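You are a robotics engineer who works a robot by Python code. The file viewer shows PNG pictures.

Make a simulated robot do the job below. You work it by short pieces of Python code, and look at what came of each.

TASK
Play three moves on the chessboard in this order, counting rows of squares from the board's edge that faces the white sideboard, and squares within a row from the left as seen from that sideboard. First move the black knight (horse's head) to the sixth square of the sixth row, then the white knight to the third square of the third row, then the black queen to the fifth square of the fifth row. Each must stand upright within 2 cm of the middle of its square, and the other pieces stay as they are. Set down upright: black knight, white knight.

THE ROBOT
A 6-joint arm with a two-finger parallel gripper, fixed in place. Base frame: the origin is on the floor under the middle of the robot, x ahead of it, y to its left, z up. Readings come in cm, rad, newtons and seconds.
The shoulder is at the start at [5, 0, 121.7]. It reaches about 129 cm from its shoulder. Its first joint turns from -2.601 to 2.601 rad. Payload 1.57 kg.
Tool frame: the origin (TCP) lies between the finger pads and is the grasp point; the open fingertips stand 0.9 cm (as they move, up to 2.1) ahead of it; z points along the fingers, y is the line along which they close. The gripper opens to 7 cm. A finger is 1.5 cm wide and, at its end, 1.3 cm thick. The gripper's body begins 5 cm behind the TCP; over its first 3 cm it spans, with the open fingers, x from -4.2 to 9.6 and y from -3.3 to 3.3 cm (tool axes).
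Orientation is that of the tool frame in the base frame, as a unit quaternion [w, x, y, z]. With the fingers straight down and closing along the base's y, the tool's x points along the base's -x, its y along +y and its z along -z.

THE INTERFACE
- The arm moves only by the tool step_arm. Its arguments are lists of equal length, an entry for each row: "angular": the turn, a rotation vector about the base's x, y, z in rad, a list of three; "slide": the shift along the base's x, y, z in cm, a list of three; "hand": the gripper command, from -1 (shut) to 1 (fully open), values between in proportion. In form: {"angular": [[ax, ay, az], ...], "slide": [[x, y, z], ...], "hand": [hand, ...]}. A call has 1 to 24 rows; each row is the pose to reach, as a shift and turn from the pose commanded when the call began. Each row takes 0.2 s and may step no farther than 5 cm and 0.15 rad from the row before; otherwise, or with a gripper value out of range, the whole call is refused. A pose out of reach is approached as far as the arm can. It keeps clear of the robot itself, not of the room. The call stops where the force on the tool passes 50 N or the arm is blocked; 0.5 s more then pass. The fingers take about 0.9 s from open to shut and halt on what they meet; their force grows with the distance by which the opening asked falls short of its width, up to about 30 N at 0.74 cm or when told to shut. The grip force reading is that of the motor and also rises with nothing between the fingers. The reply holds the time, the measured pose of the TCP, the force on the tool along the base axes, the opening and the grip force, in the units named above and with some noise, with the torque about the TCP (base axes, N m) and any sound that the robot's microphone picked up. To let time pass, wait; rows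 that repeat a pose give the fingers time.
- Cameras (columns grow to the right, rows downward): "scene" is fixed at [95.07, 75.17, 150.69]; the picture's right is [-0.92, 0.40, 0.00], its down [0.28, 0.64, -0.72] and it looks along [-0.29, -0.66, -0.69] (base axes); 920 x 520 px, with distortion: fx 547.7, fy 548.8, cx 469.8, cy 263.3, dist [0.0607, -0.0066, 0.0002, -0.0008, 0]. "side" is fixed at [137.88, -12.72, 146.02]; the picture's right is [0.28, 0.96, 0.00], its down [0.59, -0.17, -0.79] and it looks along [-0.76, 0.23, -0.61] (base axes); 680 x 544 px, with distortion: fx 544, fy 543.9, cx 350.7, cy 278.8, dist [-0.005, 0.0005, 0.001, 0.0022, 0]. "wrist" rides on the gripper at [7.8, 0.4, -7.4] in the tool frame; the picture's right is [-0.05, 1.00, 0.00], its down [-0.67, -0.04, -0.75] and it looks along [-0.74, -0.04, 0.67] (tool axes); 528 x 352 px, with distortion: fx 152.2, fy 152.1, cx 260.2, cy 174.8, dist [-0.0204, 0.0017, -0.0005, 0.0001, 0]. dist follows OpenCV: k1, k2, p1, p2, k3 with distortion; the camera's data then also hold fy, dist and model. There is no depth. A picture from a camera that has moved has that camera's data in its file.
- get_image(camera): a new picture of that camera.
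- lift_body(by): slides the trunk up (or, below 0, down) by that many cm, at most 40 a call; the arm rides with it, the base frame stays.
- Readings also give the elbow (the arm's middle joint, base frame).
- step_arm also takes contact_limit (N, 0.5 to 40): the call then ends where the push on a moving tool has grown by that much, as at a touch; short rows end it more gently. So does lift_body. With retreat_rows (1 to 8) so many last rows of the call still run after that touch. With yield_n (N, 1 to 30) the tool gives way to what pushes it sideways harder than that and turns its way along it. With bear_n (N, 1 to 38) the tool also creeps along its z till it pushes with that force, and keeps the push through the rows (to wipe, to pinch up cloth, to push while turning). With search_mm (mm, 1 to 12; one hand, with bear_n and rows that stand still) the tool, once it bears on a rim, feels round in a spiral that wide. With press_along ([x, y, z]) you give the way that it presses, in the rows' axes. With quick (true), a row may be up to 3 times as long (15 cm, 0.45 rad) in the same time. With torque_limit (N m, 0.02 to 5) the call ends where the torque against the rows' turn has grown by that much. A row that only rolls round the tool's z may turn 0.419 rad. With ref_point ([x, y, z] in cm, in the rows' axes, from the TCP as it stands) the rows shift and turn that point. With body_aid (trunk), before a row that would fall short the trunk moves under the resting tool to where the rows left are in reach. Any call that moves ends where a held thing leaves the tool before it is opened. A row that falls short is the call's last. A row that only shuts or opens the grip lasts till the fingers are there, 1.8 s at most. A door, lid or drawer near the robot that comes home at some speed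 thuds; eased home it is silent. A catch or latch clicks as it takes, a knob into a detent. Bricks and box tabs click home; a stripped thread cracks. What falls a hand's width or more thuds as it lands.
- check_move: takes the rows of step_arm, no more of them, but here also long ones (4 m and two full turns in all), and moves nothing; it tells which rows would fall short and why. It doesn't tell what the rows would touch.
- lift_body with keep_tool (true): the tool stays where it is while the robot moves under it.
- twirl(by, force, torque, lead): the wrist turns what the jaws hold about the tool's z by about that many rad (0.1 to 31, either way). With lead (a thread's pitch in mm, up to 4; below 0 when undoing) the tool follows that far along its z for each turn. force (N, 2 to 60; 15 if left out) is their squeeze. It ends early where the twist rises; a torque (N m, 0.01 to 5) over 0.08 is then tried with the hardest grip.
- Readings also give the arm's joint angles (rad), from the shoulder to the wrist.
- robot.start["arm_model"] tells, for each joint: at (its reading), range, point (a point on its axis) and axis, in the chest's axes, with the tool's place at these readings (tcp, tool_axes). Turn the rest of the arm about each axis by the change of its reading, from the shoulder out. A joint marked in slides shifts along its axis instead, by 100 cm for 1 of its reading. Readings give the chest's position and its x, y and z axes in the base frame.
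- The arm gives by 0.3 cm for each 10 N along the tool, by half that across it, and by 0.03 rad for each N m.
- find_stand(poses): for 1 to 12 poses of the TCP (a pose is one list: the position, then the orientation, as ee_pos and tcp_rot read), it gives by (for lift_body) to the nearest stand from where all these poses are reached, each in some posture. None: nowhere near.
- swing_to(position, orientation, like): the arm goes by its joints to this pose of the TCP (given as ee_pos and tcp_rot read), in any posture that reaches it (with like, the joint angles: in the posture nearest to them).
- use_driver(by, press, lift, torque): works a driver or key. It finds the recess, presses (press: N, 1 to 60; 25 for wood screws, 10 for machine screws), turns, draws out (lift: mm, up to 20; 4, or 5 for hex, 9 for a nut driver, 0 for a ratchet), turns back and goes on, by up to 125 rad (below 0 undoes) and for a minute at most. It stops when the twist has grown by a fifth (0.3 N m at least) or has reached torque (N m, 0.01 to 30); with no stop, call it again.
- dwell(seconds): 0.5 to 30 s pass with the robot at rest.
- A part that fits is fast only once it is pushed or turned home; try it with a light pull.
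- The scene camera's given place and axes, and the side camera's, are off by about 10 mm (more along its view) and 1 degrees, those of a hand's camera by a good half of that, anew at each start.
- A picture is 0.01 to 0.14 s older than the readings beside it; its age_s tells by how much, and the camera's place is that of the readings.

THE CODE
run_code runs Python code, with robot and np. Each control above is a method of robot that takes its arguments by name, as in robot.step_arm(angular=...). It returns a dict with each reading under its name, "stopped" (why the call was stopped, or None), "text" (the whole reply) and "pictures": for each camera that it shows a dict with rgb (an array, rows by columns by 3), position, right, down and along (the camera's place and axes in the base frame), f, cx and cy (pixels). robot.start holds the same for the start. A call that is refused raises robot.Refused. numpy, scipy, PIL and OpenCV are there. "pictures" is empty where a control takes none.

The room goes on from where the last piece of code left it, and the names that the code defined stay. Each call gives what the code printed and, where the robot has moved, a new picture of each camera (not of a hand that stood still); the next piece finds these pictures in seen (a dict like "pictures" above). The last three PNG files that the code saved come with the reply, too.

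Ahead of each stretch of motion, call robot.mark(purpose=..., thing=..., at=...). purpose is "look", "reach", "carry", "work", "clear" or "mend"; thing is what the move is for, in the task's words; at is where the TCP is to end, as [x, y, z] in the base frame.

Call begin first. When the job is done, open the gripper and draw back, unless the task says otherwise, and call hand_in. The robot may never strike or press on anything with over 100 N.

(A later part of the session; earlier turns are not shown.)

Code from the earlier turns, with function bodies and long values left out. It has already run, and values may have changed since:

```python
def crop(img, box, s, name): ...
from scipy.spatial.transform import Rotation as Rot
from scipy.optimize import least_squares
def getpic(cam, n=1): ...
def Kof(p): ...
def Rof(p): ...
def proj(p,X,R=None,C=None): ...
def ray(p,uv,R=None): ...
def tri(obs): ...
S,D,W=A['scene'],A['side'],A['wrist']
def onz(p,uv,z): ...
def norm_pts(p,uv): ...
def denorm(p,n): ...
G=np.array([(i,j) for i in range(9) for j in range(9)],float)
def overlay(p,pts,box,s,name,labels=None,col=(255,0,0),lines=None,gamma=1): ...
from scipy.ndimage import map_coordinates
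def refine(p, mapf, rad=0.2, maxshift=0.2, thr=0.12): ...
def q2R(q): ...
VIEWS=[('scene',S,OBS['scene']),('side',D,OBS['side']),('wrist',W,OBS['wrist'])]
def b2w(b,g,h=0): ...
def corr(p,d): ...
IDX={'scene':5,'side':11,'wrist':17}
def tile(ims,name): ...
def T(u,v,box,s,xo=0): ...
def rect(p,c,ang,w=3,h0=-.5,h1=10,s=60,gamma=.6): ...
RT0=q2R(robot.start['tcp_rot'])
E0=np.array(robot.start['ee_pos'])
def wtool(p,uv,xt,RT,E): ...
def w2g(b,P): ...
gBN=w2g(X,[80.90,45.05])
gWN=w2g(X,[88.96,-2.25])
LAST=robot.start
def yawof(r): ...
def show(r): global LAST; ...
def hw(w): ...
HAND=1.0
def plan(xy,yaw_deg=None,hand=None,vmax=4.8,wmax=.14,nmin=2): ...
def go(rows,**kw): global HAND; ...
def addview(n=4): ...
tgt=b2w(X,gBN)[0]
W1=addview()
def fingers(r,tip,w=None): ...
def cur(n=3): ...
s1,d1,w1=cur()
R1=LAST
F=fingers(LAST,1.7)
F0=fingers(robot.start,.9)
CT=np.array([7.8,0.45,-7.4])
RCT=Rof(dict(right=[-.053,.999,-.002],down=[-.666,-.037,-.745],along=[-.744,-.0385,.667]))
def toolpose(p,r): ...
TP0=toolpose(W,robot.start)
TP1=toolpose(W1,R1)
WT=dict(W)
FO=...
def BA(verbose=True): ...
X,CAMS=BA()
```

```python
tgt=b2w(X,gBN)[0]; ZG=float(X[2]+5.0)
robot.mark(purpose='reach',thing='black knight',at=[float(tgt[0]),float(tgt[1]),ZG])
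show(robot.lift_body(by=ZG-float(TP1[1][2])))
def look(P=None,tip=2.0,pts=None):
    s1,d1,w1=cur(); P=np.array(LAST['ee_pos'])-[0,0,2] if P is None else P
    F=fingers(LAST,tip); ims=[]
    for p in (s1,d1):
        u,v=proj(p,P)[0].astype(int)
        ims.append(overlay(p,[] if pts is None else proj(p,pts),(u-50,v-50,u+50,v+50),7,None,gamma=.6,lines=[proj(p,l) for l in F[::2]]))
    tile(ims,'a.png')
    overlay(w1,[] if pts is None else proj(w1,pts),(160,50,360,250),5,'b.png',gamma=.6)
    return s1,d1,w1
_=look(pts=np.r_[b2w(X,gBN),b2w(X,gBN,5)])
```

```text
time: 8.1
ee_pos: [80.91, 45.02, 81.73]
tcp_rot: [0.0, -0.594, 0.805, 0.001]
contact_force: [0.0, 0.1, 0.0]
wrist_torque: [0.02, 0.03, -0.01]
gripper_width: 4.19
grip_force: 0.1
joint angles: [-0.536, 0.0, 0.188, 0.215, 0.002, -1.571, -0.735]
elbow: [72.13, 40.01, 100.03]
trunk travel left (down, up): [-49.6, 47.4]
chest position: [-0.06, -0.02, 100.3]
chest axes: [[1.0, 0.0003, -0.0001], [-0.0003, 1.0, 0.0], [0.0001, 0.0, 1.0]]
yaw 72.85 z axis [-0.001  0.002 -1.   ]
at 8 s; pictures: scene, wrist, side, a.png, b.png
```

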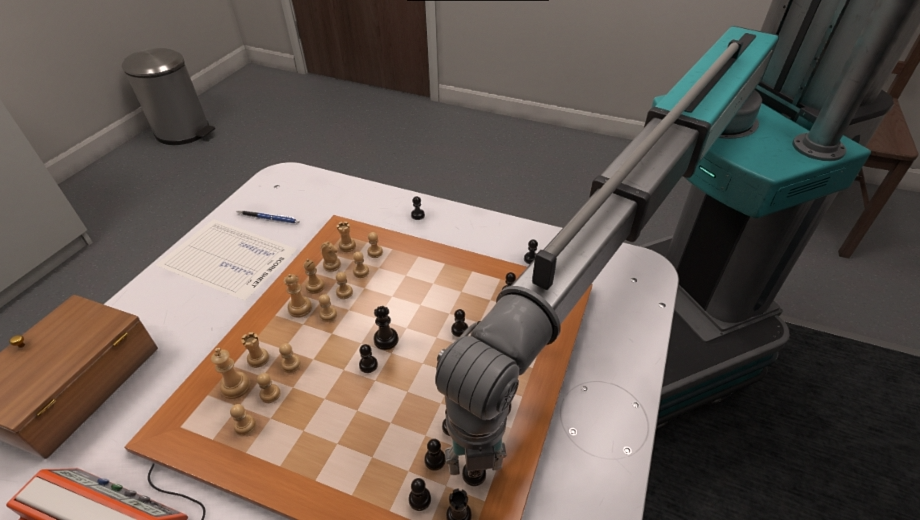

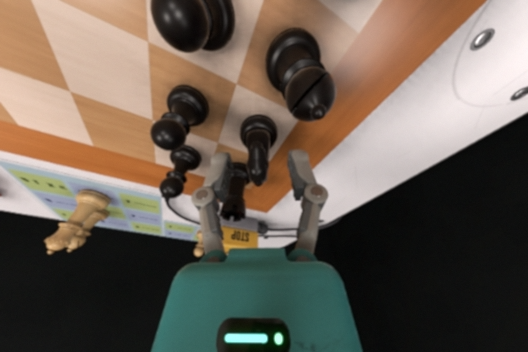

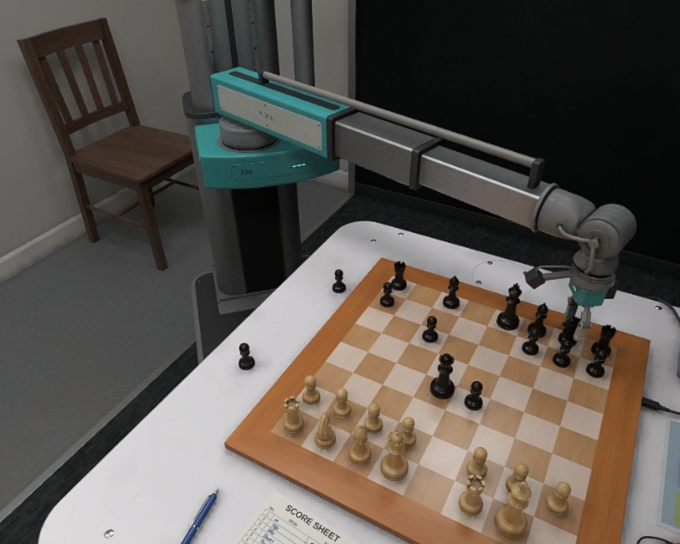

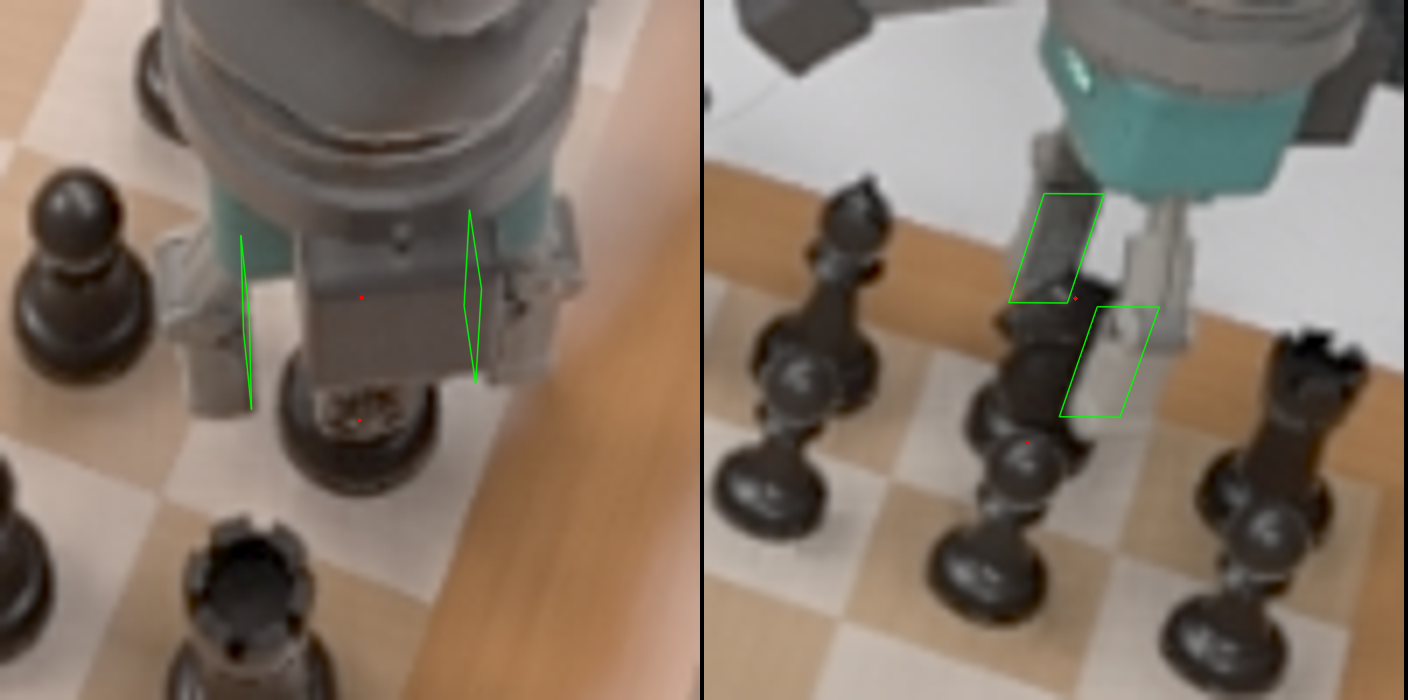

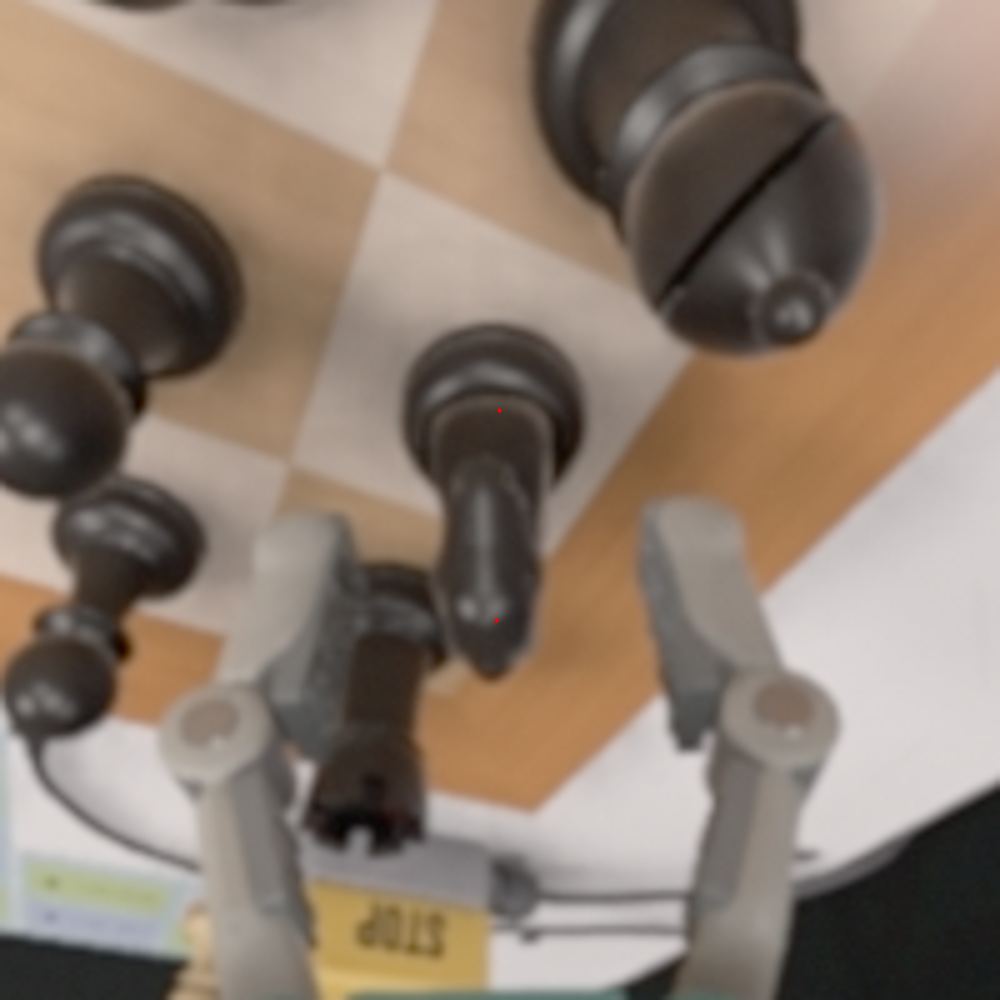

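```python
def grip(w,shift=(0,0),n=4):
    d=np.r_[shift,0.]; h0=HAND; h1=hw(w)
    ks=[min(1,(i+1)/2) for i in range(n)]
    return go(dict(angular=[[0,0,0]]*n,slide=[(d*k).tolist() for k in ks],hand=[float(h0+(h1-h0)*(i+1)/n) for i in range(n)]))
a=np.radians(253)
grip(0.8,(0.3*np.cos(a),0.3*np.sin(a)),n=3)
_=look(pts=np.r_[b2w(X,gBN),b2w(X,gBN,5)])
```

```text
time: 9.4
ee_pos: [80.75, 44.79, 81.79]
tcp_rot: [-0.001, -0.594, 0.805, 0.001]
contact_force: [-0.2, 1.2, 0.2]
wrist_torque: [0.01, 0.03, 0.03]
gripper_width: 1.56
grip_force: 21.6
joint angles: [-0.534, 0.0, 0.187, 0.213, 0.002, -1.571, -0.738]
elbow: [72.03, 39.48, 99.98]
joints allow a turn about the tool's z of: [3.665, -2.269]
trunk travel left (down, up): [-49.6, 47.4]
chest position: [-0.06, -0.02, 100.35]
chest axes: [[1.0, 0.0003, -0.0001], [-0.0003, 1.0, 0.0], [0.0001, 0.0, 1.0]]
yaw 72.85 z axis [-0.003  0.    -1.   ]
at 9 s; pictures: scene, wrist, side, a.png, b.png
```

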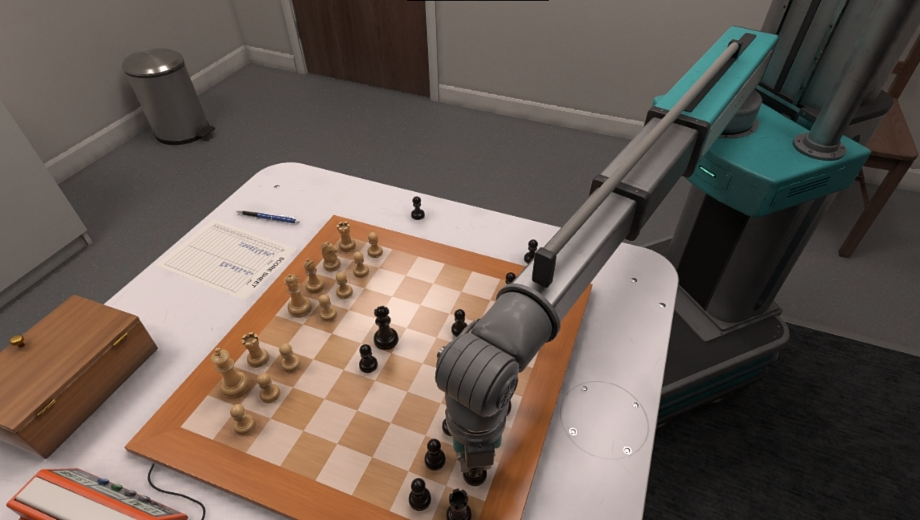

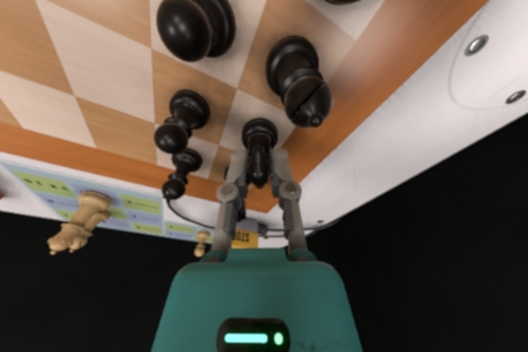

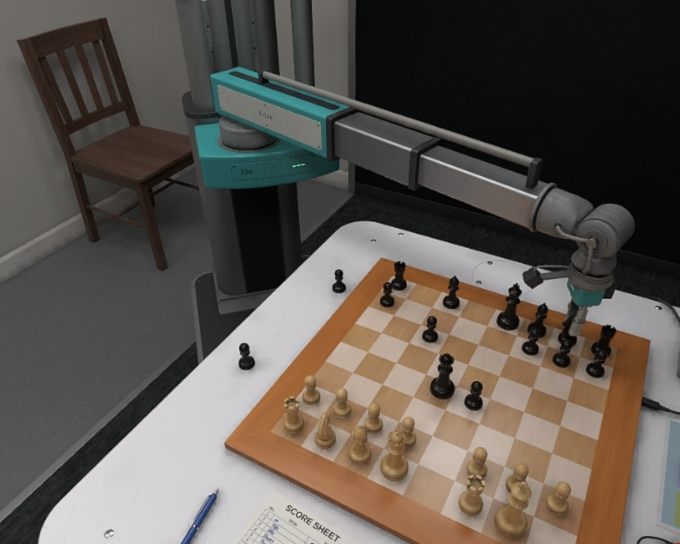

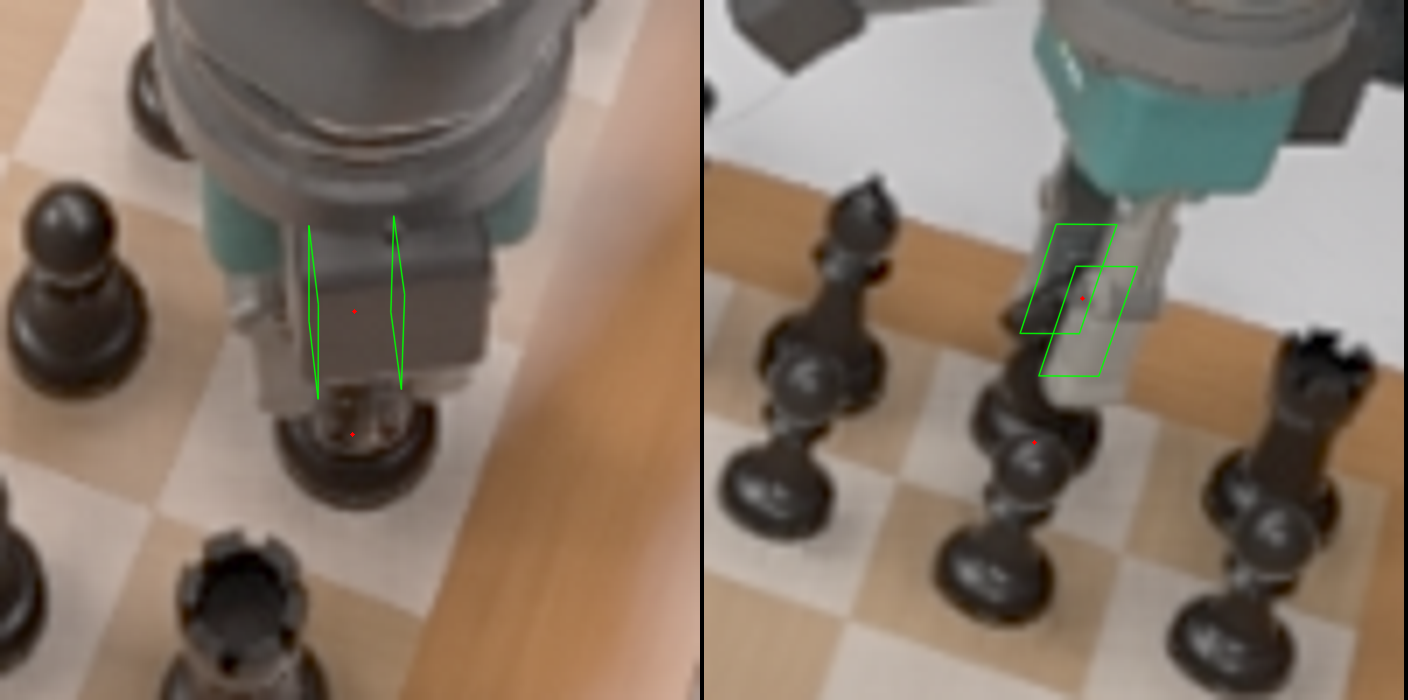

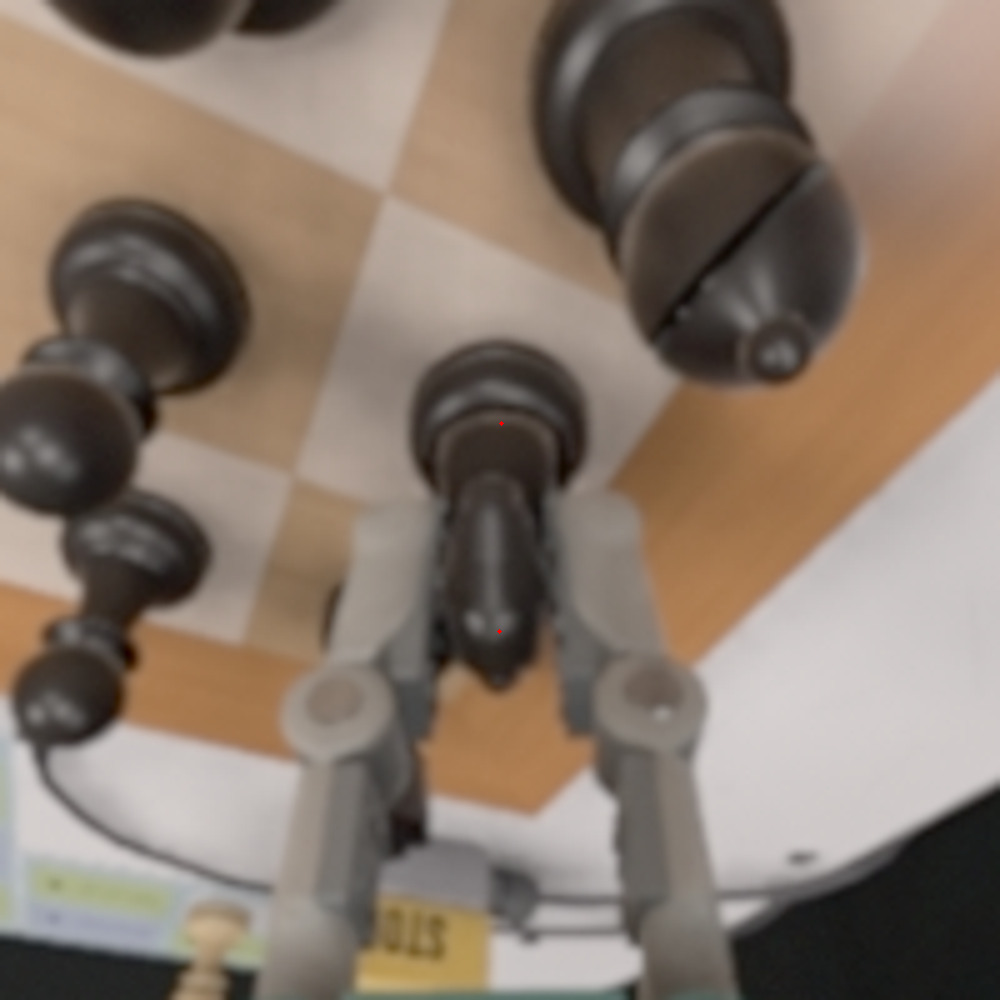

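```python
GR=LAST; offs=np.array(LAST['ee_pos'][:2])-b2w(X,gBN)[0][:2]
dst=b2w(X,(5.5,5.5))[0][:2]+offs
robot.mark(purpose='carry',thing='black knight',at=[float(dst[0]),float(dst[1]),81.77])
show(robot.lift_body(by=7.0))
assert LAST['stopped'] is None and LAST['gripper_width']>1.2
go(plan(dst,vmax=3.2))
_=look(pts=np.r_[b2w(X,(5.5,5.5)),b2w(X,(5.5,5.5),7),b2w(X,(5.5,5.5),12)])
```

```text
time: 10.7
ee_pos: [80.78, 44.94, 88.87]
tcp_rot: [-0.001, -0.594, 0.805, 0.001]
contact_force: [0.0, 0.6, -0.2]
wrist_torque: [-0.03, 0.0, 0.01]
gripper_width: 1.56
grip_force: 21.9
joint angles: [-0.534, 0.0, 0.187, 0.213, 0.002, -1.571, -0.738]
elbow: [71.93, 39.77, 107.05]
trunk travel left (down, up): [-56.6, 40.4]
chest position: [0.11, 0.1, 107.39]
chest axes: [[1.0, 0.0002, -0.0001], [-0.0002, 1.0, -0.0001], [0.0001, 0.0001, 1.0]]
yaw 72.85 z axis [-0.003  0.    -1.   ]
time: 12.4
ee_pos: [84.78, 32.67, 88.74]
tcp_rot: [0.0, -0.594, 0.805, 0.001]
contact_force: [-1.2, 0.7, -0.1]
wrist_torque: [0.05, -0.01, 0.0]
gripper_width: 0.65
grip_force: 0.0
joint angles: [-0.389, 0.0, 0.18, 0.202, 0.002, -1.571, -0.883]
elbow: [75.62, 29.16, 107.24]
joints allow a turn about the tool's z of: [3.84, -2.094]
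trunk travel left (down, up): [-56.6, 40.4]
chest position: [0.1, 0.09, 107.4]
chest axes: [[1.0, 0.0002, -0.0001], [-0.0002, 1.0, 0.0], [0.0001, 0.0, 1.0]]
stopped in row 6: the held thing left the tool; the commanded pose is now the measured one
yaw 72.85 z axis [-0.001  0.002 -1.   ]
at 13 s; pictures: scene, wrist, side, a.png, b.png
```

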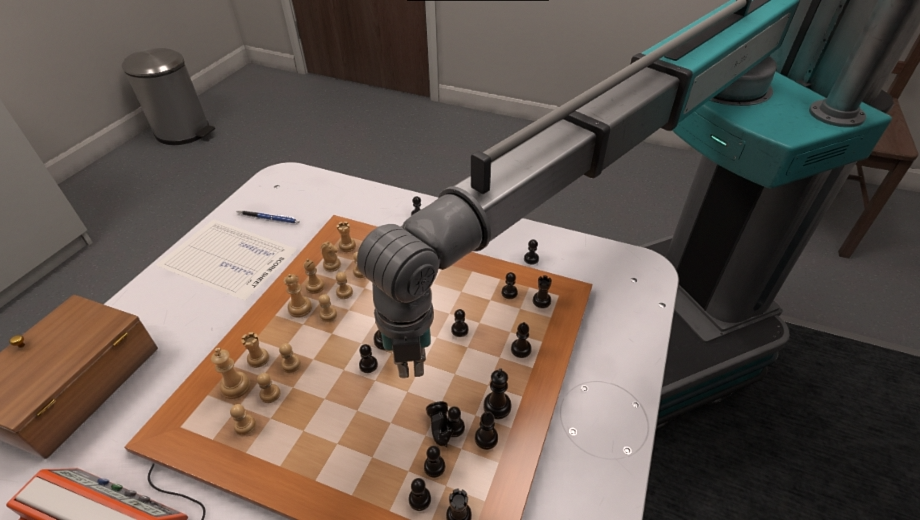

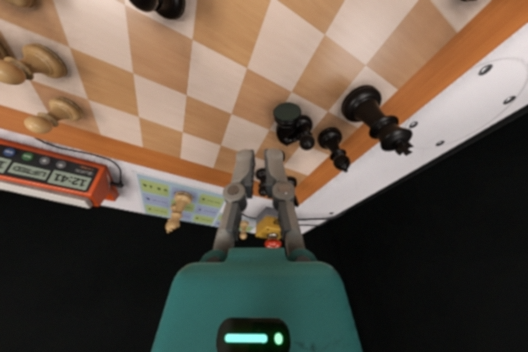

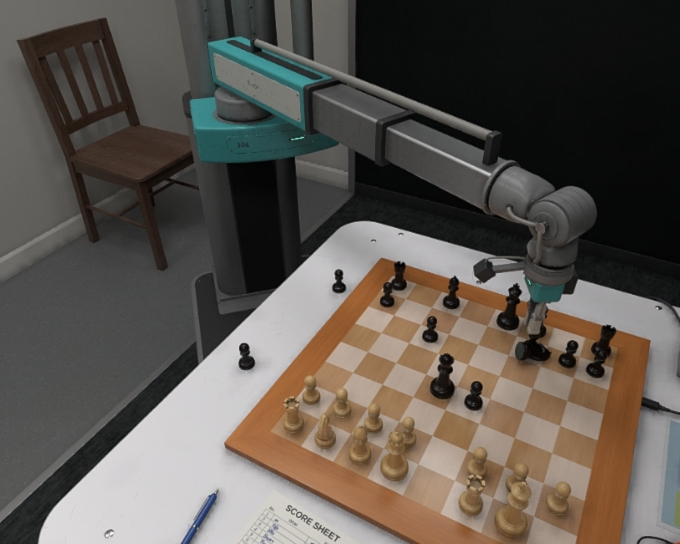

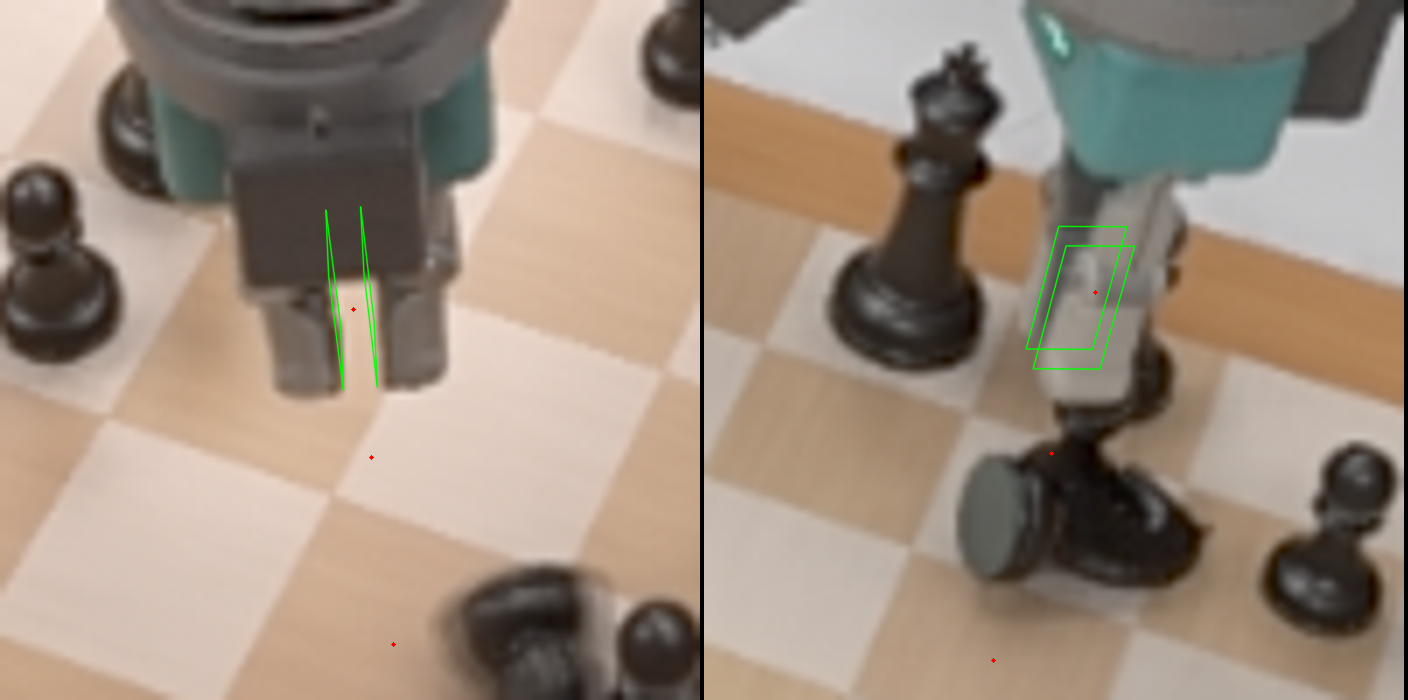

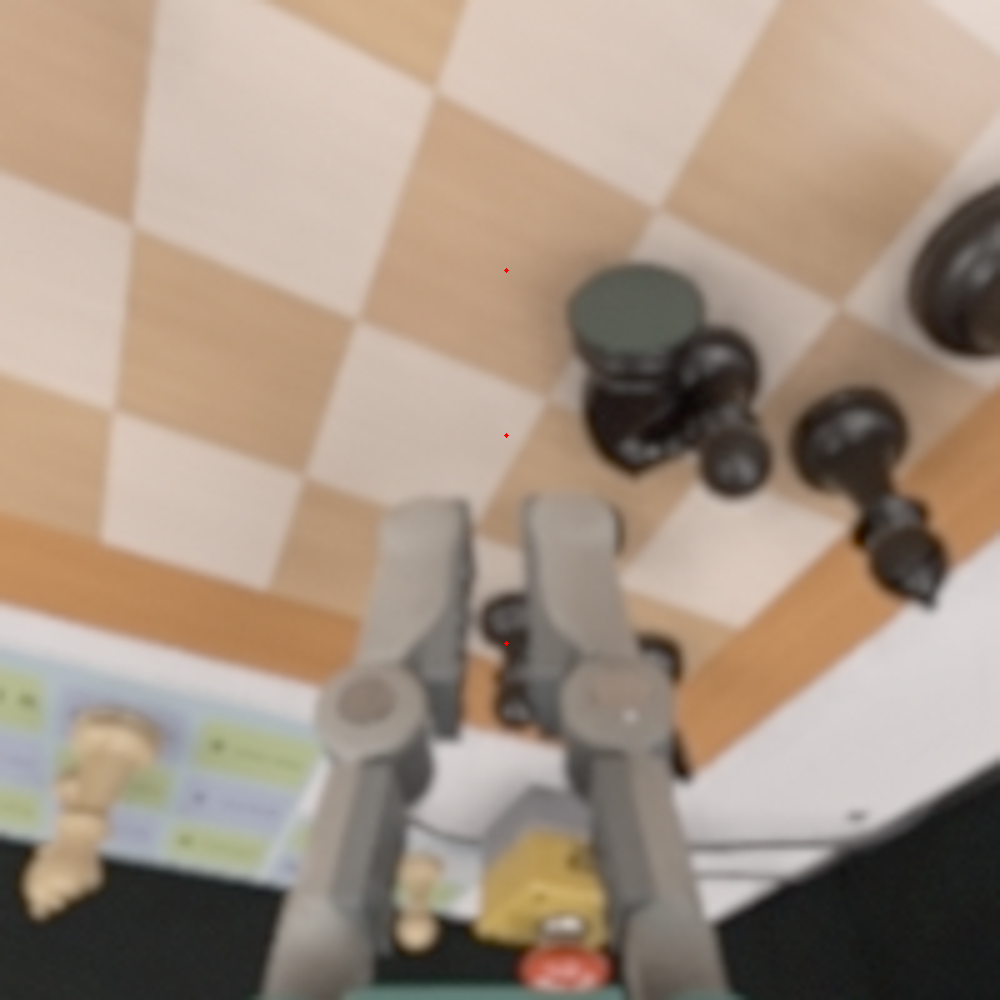

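```python
import time; time.sleep(2)
s2,d2,w2=cur(8)
tile([overlay(s2,[],(405,380,505,490),8,None,gamma=.5),overlay(d2,[],(500,305,590,380),9,None,gamma=.5)],'a.png')
overlay(w2,[],(250,80,360,180),10,'b.png',gamma=.5);
```

```text
at 13 s; pictures: a.png, b.png
```

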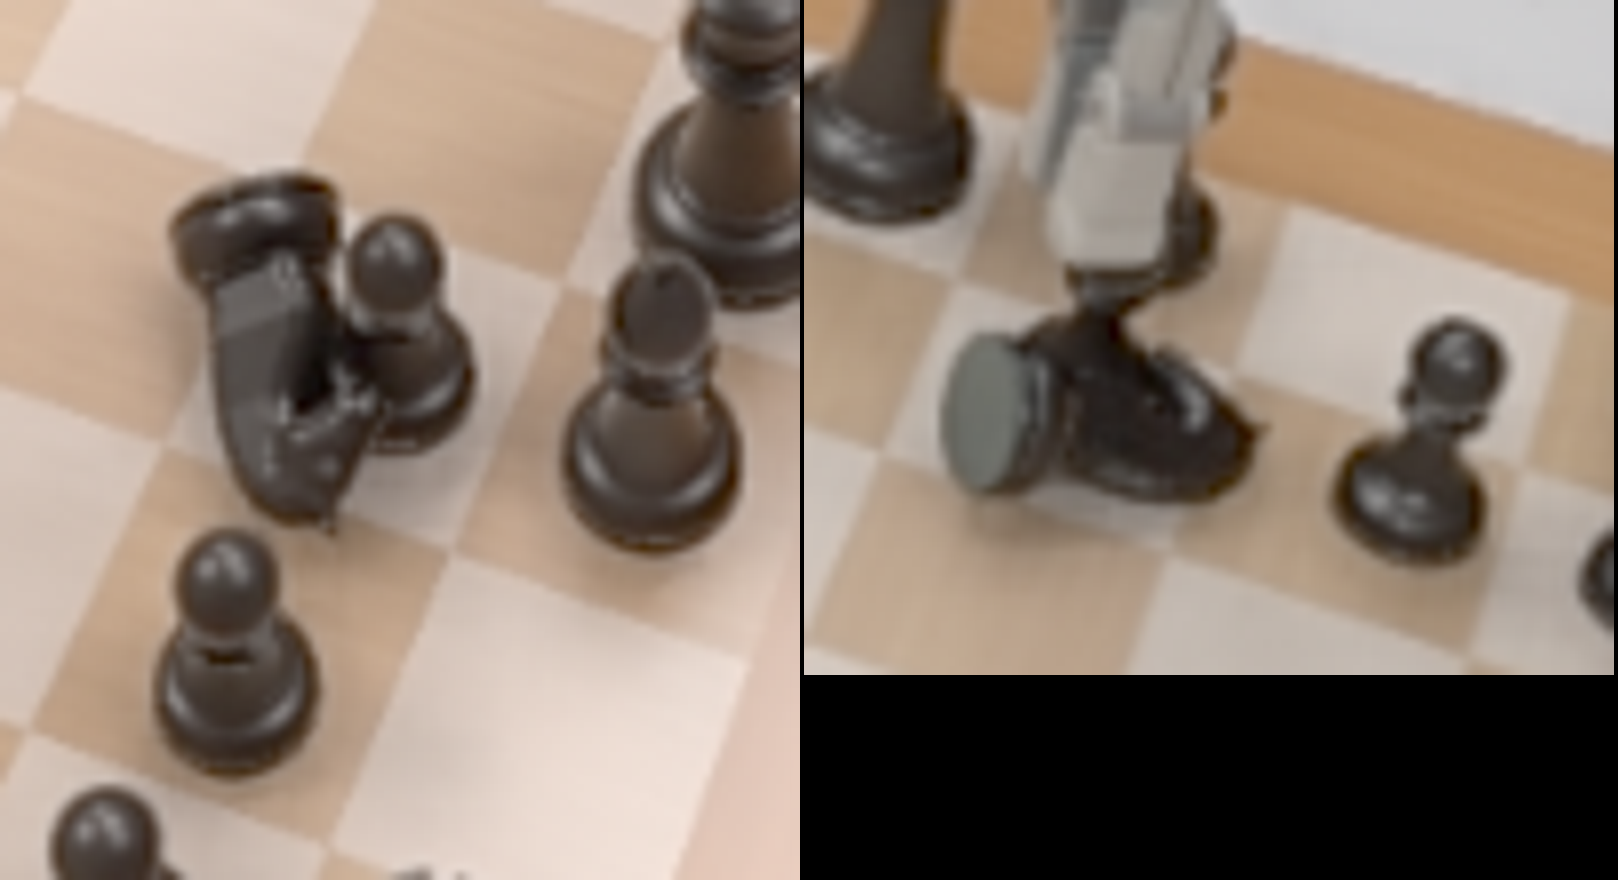

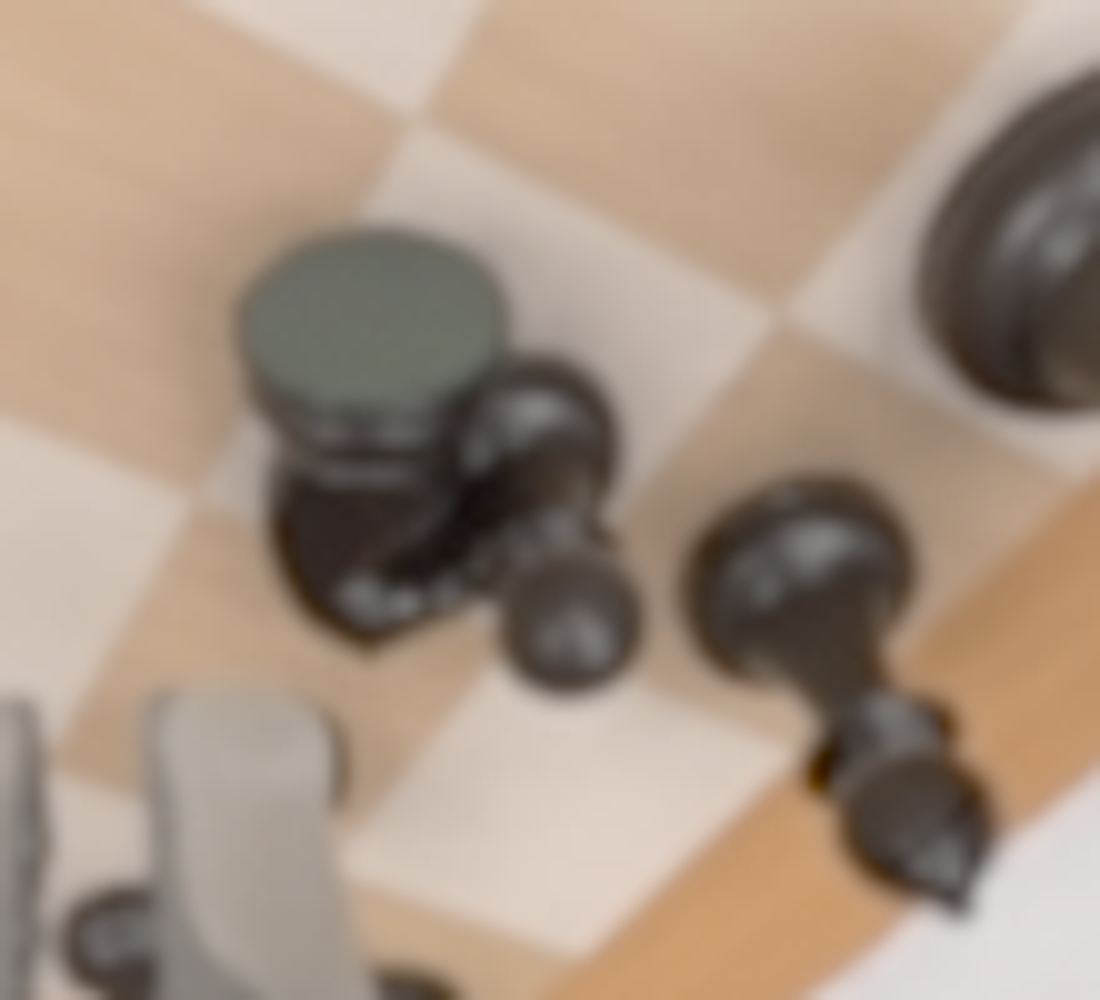

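```python
tS=lambda u,v:(s2,T(u,v,(405,380),8)); tD=lambda u,v:(d2,T(u,v,(500,305),9,804)); tW=lambda u,v:(w2,T(u,v,(250,80),10))
ZB=X[2]
def pr(n,o):
    P,e=tri(o); print(n,(P-[0,0,ZB]).round(2),e); return P
felt=pr('felt',[tD(985,413),tW(374,324)])
ear=pr('ear',[tS(333,532),tD(1267,430)])
muz=pr('muzzle',[tS(365,388),tD(1160,354)])
pf7=pr('f7 head',[tS(395,262),tW(570,625)])
pg7=pr('g7 head',[tS(227,578),tD(1459,365)])
pr('g7 base',[tS(237,690),tD(1410,500)])
pr('f7 base',[tS(398,378),tW(532,440)])
pr('f8 base',[tS(652,463),tW(798,585)])
for n,g in dict(f7=(5.5,6.5),g7=(6.5,6.5),h7=(7.5,6.5),f6=(5.5,5.5),e4=(4.5,3.5),c6=(2.5,5.5),e8=(4.5,7.5)).items(): print(n,b2w(X,g))
s0=corr(S,X[5:11]); d0=corr(D,X[11:17])
pr('f7 head before',[(s0,T(1025,695,(110,180),3)),(d0,T(973,277,(210,240),3))])
pr('g7 head before',[(s0,T(971,795,(110,180),3)),(d0,T(1070,312,(210,240),3))])
# felt disc outline fit
def feltpts(p,c,r):
    im=np.asarray(p['rgb'],float); out=[]
    for a in np.linspace(0,2*np.pi,36,endpoint=False):
        t=np.arange(0,r,.1); u=c[0]+t*np.cos(a); v=c[1]+t*np.sin(a)
        col=np.array([map_coordinates(im[...,k],[v,u],order=1) for k in range(3)]).T
        ref=col[:10].mean(0); dv=col[:,1]-ref[1]
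        k=np.argmax((dv<-0.4*ref[1])|(dv>35))
        if k>0: out.append((u[k],v[k]))
    return np.array(out)
fp=[(d2,feltpts(d2,tD(985,413)[1],14)),(w2,feltpts(w2,tW(374,324)[1],20))]
def nvec(az,el): return np.array([np.cos(az)*np.cos(el),np.sin(az)*np.cos(el),np.sin(el)])
def fres(x):
    n=nvec(x[3],x[4]); r=[]
    for p,uv in fp:
        d=ray(p,uv); t=((x[:3]-p['position'])@n)/(d@n); P=p['position']+d*t[:,None]
        e=P-x[:3]; Q=x[:3]+e/np.linalg.norm(e,axis=1,keepdims=True)*x[5]
        r.append((proj(p,Q)-uv).ravel())
    return np.concatenate(r)
r=least_squares(fres,np.r_[felt,1.4,0,1.5],loss='soft_l1',f_scale=.3); print(r.x[:3]-[0,0,ZB],np.degrees(r.x[3:5]),r.x[5],np.std(r.fun))
v=ear-felt; print(np.linalg.norm(v),np.degrees(np.arctan2(v[1],v[0])),np.degrees(np.arcsin(v[2]/np.linalg.norm(v))))
```

```text
felt [82.09 34.18  1.86] [array([-0.,  0.]), array([0. , 0.1])]
ear [82.92 40.02  0.64] [array([-0.5,  0.8]), array([-0.5, -0.5])]
muzzle [81.54 38.3   1.81] [array([-0.2,  0.3]), array([-0.2, -0.2])]
f7 head [80.64 37.45  4.05] [array([-0.6,  0.2]), array([ 0.7, -0.1])]
g7 head [85.33 41.71  4.16] [array([-0.2,  0.3]), array([-0.2, -0.2])]
g7 base [85.3  41.78  0.42] [array([ 0.1, -0.1]), array([0.1, 0.1])]
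f7 base [80.49 37.42  0.04] [array([ 0.3, -0.1]), array([-0.4,  0.1])]
f8 base [77.14 40.88  0.33] [array([-0.2,  0.1]), array([ 0.2, -0. ])]
f7 [[80.955 36.896 76.74 ]]
g7 [[84.851 40.797 76.74 ]]
h7 [[88.748 44.698 76.74 ]]
f6 [[84.855 32.999 76.74 ]]
e4 [[88.76  21.305 76.74 ]]
c6 [[73.165 21.297 76.74 ]]
e8 [[73.157 36.892 76.74 ]]
f7 head before [80.83 37.23  4.21] [array([ 0.1, -0.2]), array([0.1, 0.1])]
g7 head before [84.91 40.84  4.29] [array([ 0., -0.]), array([0., 0.])]
[82.171 33.994  1.864] [ 73.762 -12.472] 1.680390983582586 0.4770080384207572
6.017173884275307 81.89921531019344 -11.680638989064729
at 13 s; pictures: none, as the robot has not moved
```

```python
R2=LAST
W2=addview(8); X,CAMS=BA(); ZB=X[2]
w2=CAMS[-1]; s2,d2,_w=cur(6)
felt=pr('felt',[tD(985,413),tW(374,324)]); pf7=pr('f7 head',[tS(395,262),tW(570,625)]); pr('f7 base',[tS(398,378),tW(532,440)])
ear=pr('ear',[tS(333,532),tD(1267,430)]); muz=pr('muzzle',[tS(365,388),tD(1160,354)]);pg7=pr('g7 head',[tS(227,578),tD(1459,365)])
PROF=np.array([(0.35,6.05),(0.5,5.7),(0.9,5.3),(1.8,4.25),(1.5,3.8),(0.3,3.9),(0.9,3.1),(1.3,2.2),(1.0,1.3),(-1.0,1.3),(-1.25,2.6),(-1.3,3.8),(-1.0,5.0),(-0.4,5.65),(0.1,5.7),(0.35,6.05)])
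def kframe(az,el,roll):
    a=nvec(np.radians(az),np.radians(el)); v=np.array([-np.sin(np.radians(az)),np.cos(np.radians(az)),0]); up=np.cross(a,v)
    f=v*np.cos(np.radians(roll))+up*np.sin(np.radians(roll)); return np.array([f,np.cross(a,f),a]).T
th=np.linspace(0,2*np.pi,41)
def ring(r,h): return np.c_[r*np.cos(th),r*np.sin(th),np.full(len(th),h)]
def klines(P,Rk): return [l@Rk.T+P for l in (ring(1.5,0),ring(1.6,.5),np.c_[PROF[:,0],0*PROF[:,0],PROF[:,1]])]
L=klines(felt,kframe(78,-13,33))+[ring(1.45,.45)+[pf7[0],pf7[1],ZB]]
tile([overlay(s2,[],(415,390,475,455),9,None,gamma=.5,lines=[proj(s2,l) for l in L]),overlay(d2,[],(505,325,560,375),9,None,gamma=.5,lines=[proj(d2,l) for l in L]),overlay(w2,[],(265,95,320,155),9,None,gamma=.5,lines=[proj(w2,l) for l in L])],'a.png')
L=klines(b2w(X,gBN)[0],kframe(163,90,0)); L2=klines(b2w(X,gWN)[0],kframe(66.6,90,0)); s0,d0=CAMS[:2]
tile([overlay(s0,[],(452,440,495,492),9,None,gamma=.5,lines=[proj(s0,l) for l in L]),overlay(d0,[],(548,308,590,358),9,None,gamma=.5,lines=[proj(d0,l) for l in L]),overlay(s0,[],(312,232,352,280),9,None,lines=[proj(s0,l) for l in L2]),overlay(d0,[],(305,405,345,455),9,None,lines=[proj(d0,l) for l in L2])],'b.png')
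# hand camera housing in the tool's y=const planes
d1c=corr(dict(D,rgb=d1['rgb']),X[11:17]); s1c=corr(dict(S,rgb=s1['rgb']),X[5:11])
def ytool(p,uv,yt,RT,E):
    d=ray(p,uv)@RT; C=(p['position']-E)@RT; return C+d*((yt-C[1])/d[:,1:2])
tt=lambda u,v:T(u,v,(545,130),6,774)
print(ytool(d1c,[tt(898,243),tt(984,181),tt(942,122),tt(857,183)],-0.85,*TP1), ytool(d1c,[tt(826,150),tt(912,85)],1.75,*TP1))
print(ytool(d1c,[tt(1459,311),tt(1506,175)],-1.8,*TP1))
overlay(d2,[],(440,140,620,345),6,'c.png',gamma=.6);
```

```text
corners 11
board [84.878 21.271 76.738  0.786  5.51 ] [0.034 0.034 0.137 0.001 0.004]
scene [-0.096  0.77   1.293  0.01  -0.007 -0.001] [0.067 0.116 0.122 0.001 0.001 0.001]
side [-0.095 -0.322  0.487  0.004 -0.001 -0.001] [0.099 0.12  0.103 0.001 0.001 0.001]
wrist [ 0.042 -0.374  0.42   0.003  0.002  0.005] [0.02  0.099 0.101 0.002 0.001 0.001]
fing [ 0.791  4.597 -2.894  3.236 -1.932  0.749  3.593] res [-0.  -0.7  0.6  0.2  0.4  0.7  0.1 -0.6  0.9 -0.3  0.5  0.5 -1.  -0.6 -0.6  0.6 -0.8 -0.1 -0.1  0.4  0.2 -0.1 -0.4  0.3 -0.5 -0.5  0.3 -0.2 -0.2
 -0.4]
rms [0.03, 0.03, 0.06, 0.07, 0.09]
felt [81.97 34.3   1.7 ] [array([ 0.2, -0.1]), array([-0. , -0.3])]
f7 head [80.6  37.45  4.12] [array([-0.1,  0.1]), array([ 0.2, -0. ])]
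f7 base [80.45 37.42  0.12] [array([ 0.8, -0.3]), array([-0.9,  0.1])]
ear [82.94 39.97  0.64] [array([-0.5,  0.8]), array([-0.5, -0.5])]
muzzle [81.56 38.26  1.8 ] [array([-0.2,  0.3]), array([-0.2, -0.2])]
g7 head [85.35 41.66  4.15] [array([-0.2,  0.3]), array([-0.2, -0.2])]
[[  9.065  -0.85   -7.51 ]
 [  7.464  -0.85   -9.098]
 [  8.798  -0.85  -10.56 ]
 [ 10.379  -0.85   -9.035]] [[ 10.266   1.75   -8.637]
 [  8.626   1.75  -10.298]]
[[-4.033 -1.8   -6.301]
 [-3.902 -1.8   -9.76 ]]
at 13 s; pictures: a.png, b.png, c.png
```

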